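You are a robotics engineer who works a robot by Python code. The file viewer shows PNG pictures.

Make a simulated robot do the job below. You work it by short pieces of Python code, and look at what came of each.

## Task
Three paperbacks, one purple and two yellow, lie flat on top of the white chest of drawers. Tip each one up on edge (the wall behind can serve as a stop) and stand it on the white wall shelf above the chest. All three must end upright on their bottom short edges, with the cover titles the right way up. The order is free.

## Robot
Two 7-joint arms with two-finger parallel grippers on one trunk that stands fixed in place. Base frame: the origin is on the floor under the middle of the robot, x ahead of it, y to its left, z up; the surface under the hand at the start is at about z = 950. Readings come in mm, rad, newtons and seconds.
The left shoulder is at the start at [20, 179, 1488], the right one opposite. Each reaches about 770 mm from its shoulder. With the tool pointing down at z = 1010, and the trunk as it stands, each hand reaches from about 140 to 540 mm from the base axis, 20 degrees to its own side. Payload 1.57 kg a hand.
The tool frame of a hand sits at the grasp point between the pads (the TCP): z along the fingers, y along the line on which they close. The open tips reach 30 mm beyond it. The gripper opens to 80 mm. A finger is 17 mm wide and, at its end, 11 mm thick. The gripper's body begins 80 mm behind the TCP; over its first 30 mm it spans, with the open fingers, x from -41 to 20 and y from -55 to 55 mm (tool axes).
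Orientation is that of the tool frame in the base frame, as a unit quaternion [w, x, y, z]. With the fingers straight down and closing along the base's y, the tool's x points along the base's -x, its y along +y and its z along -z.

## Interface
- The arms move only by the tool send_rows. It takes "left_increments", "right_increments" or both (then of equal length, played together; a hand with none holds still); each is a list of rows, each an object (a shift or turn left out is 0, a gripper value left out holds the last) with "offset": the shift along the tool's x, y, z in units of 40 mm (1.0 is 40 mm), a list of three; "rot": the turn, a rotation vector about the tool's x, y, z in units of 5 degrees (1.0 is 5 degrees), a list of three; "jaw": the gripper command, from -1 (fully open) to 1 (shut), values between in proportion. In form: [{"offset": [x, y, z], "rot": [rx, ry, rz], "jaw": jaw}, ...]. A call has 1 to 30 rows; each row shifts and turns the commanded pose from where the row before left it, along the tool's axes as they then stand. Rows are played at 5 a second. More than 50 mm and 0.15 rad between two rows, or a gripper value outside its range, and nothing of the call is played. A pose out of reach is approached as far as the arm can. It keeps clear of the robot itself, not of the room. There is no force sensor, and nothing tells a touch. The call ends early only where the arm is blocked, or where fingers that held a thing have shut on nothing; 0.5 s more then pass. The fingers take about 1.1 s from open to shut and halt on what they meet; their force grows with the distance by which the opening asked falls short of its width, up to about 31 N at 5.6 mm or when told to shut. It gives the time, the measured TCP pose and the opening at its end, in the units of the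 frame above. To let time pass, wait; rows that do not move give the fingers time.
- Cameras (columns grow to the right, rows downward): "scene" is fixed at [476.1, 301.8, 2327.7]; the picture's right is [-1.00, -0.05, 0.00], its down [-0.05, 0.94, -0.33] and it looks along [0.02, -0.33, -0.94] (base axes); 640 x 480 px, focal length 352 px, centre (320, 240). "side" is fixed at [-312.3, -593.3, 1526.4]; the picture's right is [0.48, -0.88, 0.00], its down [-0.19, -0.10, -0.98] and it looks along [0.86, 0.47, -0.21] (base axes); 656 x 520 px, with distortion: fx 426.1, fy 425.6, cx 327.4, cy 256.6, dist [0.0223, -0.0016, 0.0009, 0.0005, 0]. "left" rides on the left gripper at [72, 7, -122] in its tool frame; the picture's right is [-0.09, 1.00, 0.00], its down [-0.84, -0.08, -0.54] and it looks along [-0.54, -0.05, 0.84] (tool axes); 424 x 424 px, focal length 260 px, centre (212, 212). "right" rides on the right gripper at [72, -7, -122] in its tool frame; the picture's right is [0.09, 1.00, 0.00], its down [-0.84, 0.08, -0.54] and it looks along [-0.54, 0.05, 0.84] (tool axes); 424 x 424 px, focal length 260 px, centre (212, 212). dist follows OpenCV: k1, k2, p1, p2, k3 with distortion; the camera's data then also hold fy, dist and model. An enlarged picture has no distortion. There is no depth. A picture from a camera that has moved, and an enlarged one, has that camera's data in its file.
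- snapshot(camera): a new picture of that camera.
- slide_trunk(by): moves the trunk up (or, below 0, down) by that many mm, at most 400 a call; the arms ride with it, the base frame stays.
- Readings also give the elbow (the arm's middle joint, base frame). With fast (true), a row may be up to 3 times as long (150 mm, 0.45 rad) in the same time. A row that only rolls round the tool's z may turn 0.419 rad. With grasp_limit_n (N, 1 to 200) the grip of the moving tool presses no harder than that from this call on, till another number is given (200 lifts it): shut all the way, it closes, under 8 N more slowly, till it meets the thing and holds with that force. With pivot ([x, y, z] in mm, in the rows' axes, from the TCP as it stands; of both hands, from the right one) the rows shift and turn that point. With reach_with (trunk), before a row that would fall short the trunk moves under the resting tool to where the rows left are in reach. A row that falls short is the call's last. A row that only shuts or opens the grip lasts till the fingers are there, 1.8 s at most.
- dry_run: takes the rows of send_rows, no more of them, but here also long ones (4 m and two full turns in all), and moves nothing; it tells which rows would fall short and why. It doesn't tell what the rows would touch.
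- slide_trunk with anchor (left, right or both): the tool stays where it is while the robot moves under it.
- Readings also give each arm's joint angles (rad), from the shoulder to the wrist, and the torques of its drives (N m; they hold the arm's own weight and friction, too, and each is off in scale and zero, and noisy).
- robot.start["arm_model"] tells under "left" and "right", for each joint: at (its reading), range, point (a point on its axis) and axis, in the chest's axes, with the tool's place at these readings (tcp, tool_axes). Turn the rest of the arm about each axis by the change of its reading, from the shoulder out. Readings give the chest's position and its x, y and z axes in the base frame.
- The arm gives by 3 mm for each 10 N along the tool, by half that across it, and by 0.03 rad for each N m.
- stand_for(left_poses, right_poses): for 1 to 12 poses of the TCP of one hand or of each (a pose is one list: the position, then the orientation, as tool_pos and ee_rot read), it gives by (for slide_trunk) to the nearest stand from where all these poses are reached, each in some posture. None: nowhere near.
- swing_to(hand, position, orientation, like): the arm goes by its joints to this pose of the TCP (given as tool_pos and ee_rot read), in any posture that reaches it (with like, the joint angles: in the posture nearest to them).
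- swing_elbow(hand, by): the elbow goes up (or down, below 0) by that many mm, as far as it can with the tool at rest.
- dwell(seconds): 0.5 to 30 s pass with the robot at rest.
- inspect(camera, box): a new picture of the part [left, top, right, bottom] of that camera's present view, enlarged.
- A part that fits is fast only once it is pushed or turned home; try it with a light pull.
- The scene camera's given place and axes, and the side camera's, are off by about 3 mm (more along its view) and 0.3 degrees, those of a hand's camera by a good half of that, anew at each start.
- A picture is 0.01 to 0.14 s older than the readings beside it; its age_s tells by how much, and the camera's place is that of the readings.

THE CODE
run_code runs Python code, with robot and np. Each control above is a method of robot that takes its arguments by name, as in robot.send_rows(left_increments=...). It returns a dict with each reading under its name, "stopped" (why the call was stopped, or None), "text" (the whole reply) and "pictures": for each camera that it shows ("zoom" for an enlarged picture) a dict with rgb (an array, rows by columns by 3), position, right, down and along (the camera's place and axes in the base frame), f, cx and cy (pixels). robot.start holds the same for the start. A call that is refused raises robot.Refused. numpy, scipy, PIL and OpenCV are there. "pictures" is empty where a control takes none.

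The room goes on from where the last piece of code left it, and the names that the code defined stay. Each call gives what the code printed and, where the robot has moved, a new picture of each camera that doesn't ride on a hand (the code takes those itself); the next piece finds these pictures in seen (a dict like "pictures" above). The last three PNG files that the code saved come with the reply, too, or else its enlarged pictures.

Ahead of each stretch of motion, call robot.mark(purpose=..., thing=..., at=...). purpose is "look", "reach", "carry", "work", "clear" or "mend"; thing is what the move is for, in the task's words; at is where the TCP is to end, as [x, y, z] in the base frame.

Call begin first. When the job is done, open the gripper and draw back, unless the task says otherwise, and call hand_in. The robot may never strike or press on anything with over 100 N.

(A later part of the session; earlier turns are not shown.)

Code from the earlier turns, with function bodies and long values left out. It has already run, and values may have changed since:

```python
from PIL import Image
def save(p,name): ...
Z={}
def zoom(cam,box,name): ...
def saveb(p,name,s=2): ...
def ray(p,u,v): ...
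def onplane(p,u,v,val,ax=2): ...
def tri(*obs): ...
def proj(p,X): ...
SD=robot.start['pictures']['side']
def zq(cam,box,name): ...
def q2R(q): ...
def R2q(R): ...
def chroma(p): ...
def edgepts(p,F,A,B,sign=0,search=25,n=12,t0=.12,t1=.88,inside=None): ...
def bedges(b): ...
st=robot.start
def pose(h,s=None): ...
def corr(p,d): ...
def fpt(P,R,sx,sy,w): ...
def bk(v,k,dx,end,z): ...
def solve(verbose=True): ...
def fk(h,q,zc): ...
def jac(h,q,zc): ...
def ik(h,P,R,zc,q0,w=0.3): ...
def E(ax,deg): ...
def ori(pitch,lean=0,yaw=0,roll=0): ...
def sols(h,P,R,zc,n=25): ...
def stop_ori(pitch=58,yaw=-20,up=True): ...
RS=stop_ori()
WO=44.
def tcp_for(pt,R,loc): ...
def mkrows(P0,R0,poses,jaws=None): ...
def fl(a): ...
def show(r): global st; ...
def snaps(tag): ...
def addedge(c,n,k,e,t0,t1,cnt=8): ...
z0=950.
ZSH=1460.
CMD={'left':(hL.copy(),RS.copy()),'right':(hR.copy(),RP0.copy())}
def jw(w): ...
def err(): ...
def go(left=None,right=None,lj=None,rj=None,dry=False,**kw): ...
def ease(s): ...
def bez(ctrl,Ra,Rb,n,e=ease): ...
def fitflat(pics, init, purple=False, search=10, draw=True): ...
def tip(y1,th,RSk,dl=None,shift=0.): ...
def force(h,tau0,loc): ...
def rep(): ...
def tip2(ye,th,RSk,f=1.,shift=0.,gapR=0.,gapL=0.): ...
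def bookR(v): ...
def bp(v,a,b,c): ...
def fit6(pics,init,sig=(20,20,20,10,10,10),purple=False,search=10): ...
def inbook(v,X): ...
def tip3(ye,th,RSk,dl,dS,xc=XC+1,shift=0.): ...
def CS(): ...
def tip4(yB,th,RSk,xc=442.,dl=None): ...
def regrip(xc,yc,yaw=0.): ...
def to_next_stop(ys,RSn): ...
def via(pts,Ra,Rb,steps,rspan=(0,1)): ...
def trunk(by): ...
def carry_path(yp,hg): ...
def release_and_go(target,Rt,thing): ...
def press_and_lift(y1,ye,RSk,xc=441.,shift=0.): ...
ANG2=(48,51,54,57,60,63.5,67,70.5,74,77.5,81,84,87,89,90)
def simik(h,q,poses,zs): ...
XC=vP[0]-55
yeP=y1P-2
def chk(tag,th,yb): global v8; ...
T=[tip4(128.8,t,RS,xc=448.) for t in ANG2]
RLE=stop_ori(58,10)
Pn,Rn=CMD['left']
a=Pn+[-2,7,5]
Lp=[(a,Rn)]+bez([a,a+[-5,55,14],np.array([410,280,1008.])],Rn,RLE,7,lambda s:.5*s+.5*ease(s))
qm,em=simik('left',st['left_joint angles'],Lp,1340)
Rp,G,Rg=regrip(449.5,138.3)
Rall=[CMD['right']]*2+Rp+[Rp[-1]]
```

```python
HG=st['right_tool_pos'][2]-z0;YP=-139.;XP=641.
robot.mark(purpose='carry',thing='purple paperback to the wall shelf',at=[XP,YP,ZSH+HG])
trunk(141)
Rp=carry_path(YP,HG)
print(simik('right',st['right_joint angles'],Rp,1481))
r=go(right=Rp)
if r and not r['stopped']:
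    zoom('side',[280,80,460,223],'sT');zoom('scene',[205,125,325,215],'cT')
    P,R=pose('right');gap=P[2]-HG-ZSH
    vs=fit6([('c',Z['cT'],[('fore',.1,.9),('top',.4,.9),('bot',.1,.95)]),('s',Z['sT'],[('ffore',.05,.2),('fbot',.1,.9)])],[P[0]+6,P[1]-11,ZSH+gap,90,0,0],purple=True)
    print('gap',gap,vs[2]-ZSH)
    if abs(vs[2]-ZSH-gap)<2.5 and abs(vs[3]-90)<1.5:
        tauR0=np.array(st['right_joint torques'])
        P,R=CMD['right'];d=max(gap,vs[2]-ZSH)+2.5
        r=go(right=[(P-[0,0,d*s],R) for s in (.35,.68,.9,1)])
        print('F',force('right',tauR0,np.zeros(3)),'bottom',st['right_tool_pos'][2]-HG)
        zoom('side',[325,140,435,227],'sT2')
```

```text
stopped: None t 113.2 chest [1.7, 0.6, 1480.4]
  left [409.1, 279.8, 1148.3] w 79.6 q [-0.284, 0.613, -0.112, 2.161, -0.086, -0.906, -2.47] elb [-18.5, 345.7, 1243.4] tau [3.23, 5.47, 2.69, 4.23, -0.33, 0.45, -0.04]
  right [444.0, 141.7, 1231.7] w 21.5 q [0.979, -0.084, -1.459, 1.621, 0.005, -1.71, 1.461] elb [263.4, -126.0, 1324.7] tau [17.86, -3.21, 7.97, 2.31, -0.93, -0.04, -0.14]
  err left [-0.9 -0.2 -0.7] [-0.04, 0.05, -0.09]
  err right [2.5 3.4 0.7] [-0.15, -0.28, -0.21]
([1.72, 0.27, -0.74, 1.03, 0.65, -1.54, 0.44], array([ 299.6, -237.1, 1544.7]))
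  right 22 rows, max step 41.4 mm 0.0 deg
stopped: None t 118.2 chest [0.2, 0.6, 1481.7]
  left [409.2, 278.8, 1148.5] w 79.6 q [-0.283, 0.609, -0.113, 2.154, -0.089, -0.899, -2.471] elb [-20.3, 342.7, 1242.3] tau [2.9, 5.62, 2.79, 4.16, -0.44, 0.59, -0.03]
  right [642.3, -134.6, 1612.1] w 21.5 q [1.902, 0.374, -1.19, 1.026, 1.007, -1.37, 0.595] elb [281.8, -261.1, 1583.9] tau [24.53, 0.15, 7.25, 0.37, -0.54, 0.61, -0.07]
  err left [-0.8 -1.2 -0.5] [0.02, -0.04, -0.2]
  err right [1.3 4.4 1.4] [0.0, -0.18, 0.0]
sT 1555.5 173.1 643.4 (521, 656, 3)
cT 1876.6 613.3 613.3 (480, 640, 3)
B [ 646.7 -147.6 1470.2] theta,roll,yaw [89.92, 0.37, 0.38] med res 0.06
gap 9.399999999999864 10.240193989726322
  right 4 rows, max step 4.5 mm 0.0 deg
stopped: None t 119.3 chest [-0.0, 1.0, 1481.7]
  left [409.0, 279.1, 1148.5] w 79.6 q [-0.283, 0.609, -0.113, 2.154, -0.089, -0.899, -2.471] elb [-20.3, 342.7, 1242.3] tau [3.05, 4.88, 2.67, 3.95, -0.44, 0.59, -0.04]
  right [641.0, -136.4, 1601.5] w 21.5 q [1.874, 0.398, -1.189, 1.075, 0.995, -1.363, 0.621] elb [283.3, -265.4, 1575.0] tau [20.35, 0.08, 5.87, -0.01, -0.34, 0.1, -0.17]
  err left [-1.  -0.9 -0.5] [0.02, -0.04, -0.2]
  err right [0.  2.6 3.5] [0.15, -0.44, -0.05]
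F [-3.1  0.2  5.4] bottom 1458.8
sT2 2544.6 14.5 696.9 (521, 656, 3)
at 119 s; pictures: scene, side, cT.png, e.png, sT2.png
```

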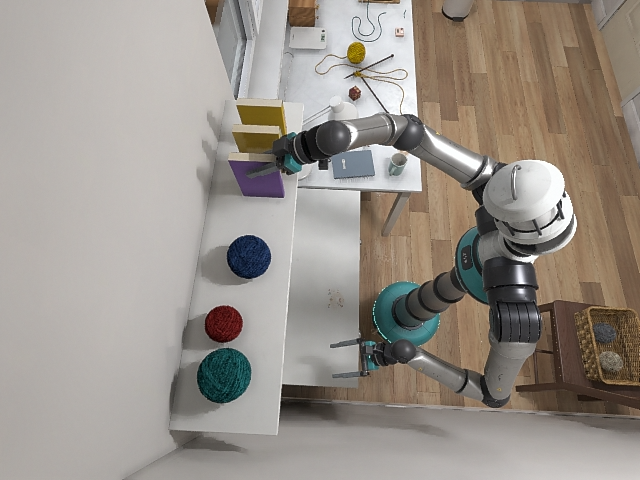

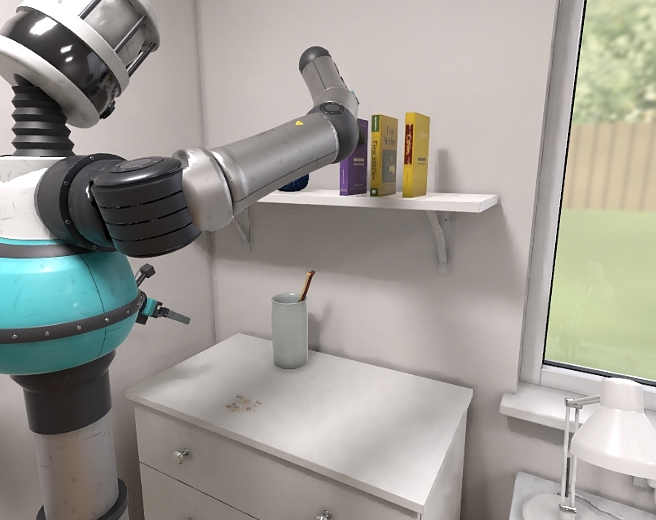

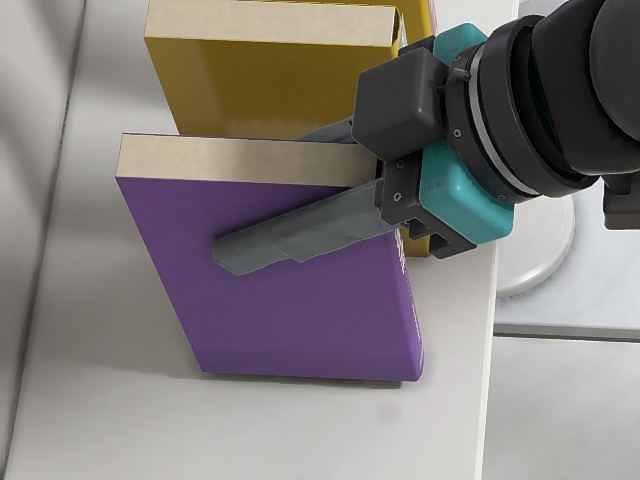

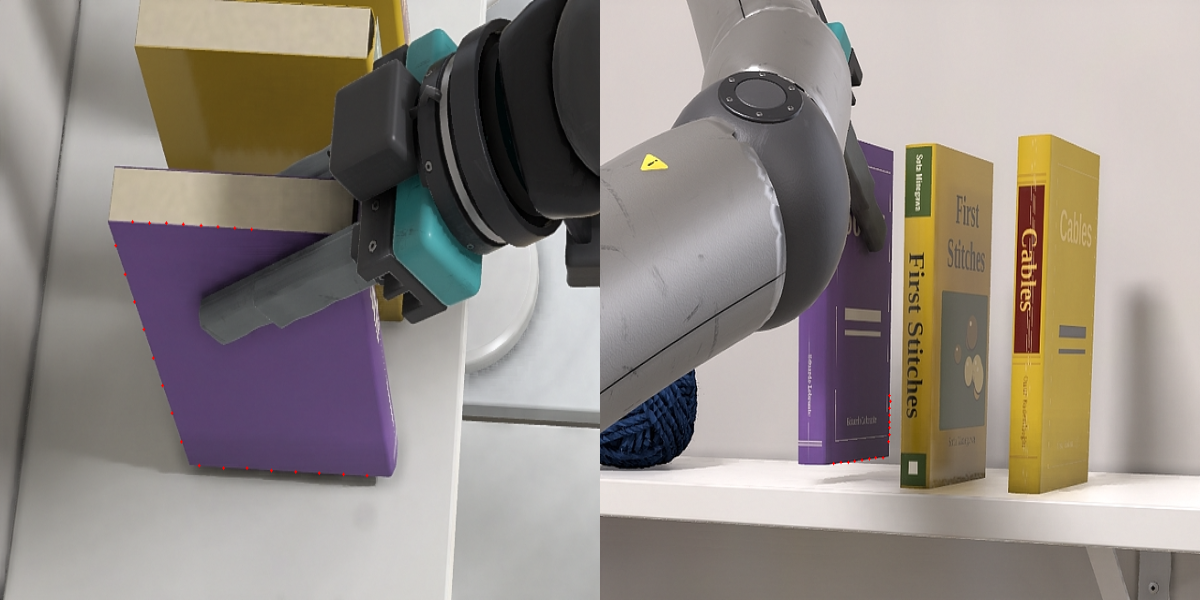

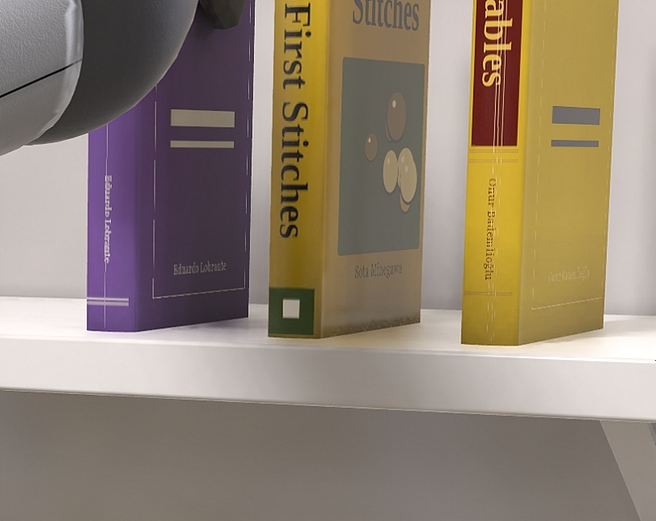

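```python
P,R=CMD['right'];END=np.array([450,P[1],1470.])
path=via([P,P+[-45,0,8],P+[-105,0,8],[470,P[1],P[2]-45],END],R,R,[10,26,36,40,10])
Rp=[(P,R)]*3+path
k=next(i for i,(p,_) in enumerate(Rp) if p[0]<505)
robot.mark(purpose='clear',thing='purple paperback',at=fl(END))
r=go(right=Rp,rj=[jw(WO)]+[None]*(k-1)+[-1])
zoom('side',[315,100,455,211],'sT');zoom('scene',[180,85,340,205],'cT')
now=robot.snapshot(camera='side')['pictures']['side']
Image.fromarray(np.hstack([np.asarray(SD['rgb']),np.asarray(now['rgb'])]).astype(np.uint8)).save('e.png')
```

```text
right 14 rows, max step 36.3 mm 0.0 deg
stopped: None t 123.0 chest [0.2, 0.8, 1481.5]
  left [409.1, 279.0, 1148.5] w 79.6 q [-0.283, 0.609, -0.113, 2.154, -0.089, -0.901, -2.471] elb [-20.3, 342.7, 1242.3] tau [3.07, 4.82, 2.78, 4.27, -0.47, 0.59, 0.0]
  right [451.9, -135.0, 1472.9] w 79.9 q [1.644, 0.878, -1.199, 2.283, 0.941, -1.648, 1.274] elb [222.0, -387.5, 1508.0] tau [14.61, 0.0, 7.29, -1.46, -0.53, 0.13, -0.13]
  err left [-0.9 -1.  -0.5] [0.02, -0.04, -0.2]
  err right [1.9 4.  2.9] [0.11, -0.03, -0.2]
sT 2001.0 58.3 734.8 (521, 656, 3)
cT 1407.5 560.0 620.0 (480, 640, 3)
at 123 s; pictures: scene, side, sT.png, cT.png, e.png
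```

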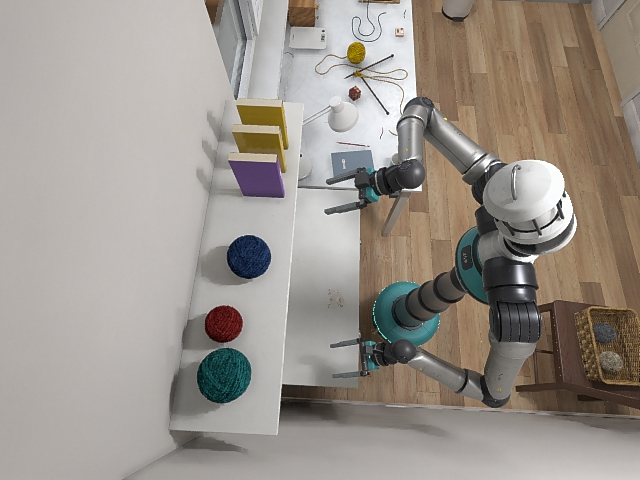

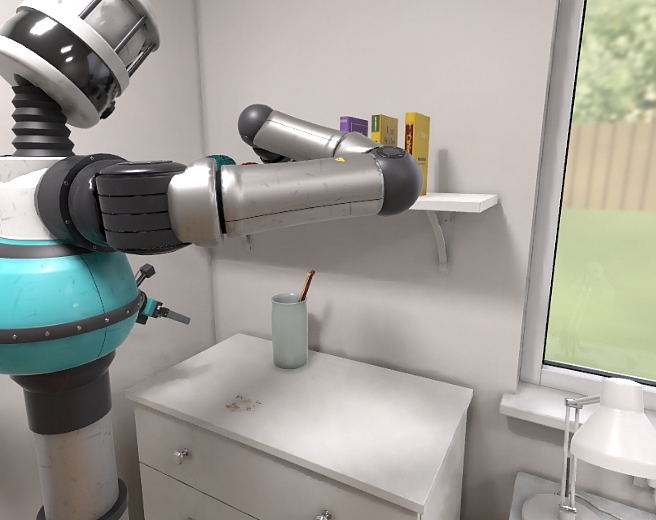

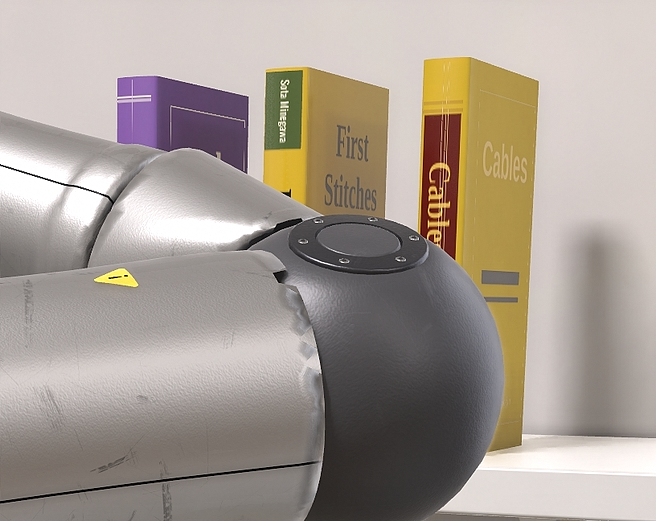

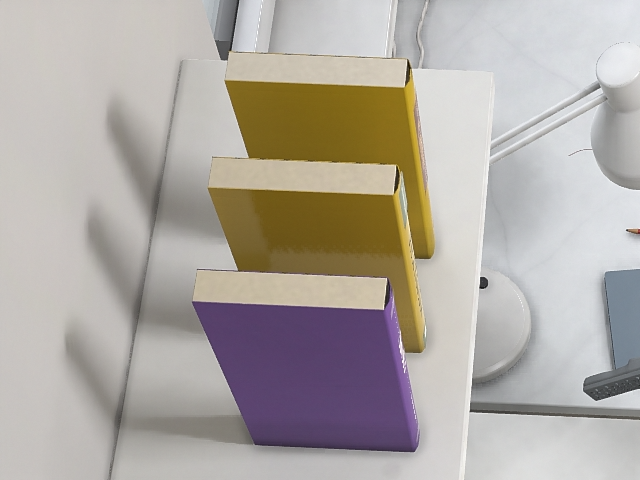

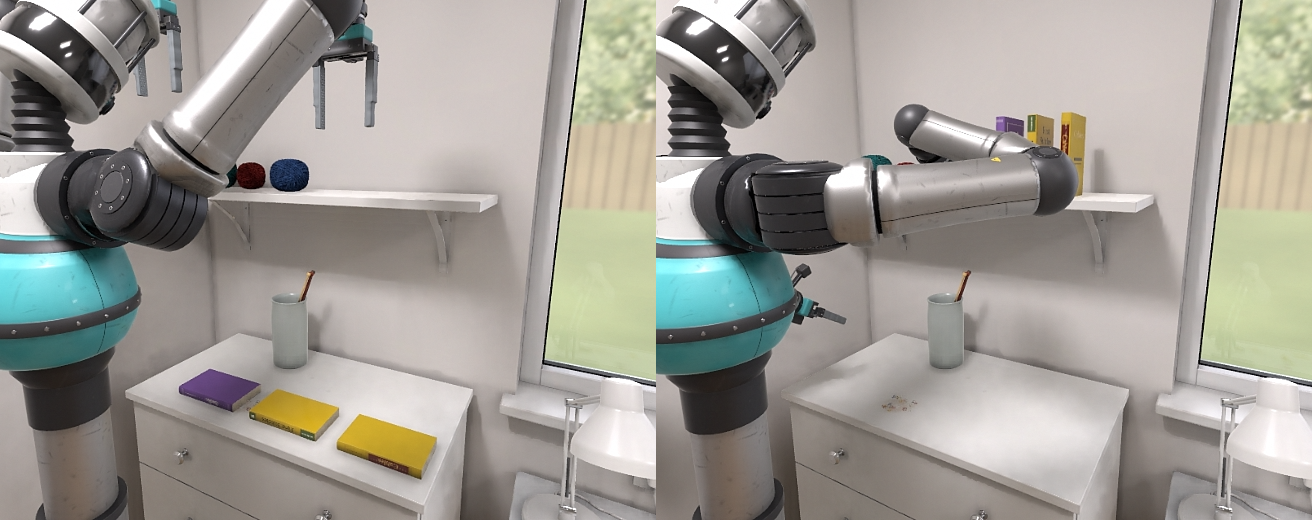

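Request:
hand_in()

```text
Handed in.
```

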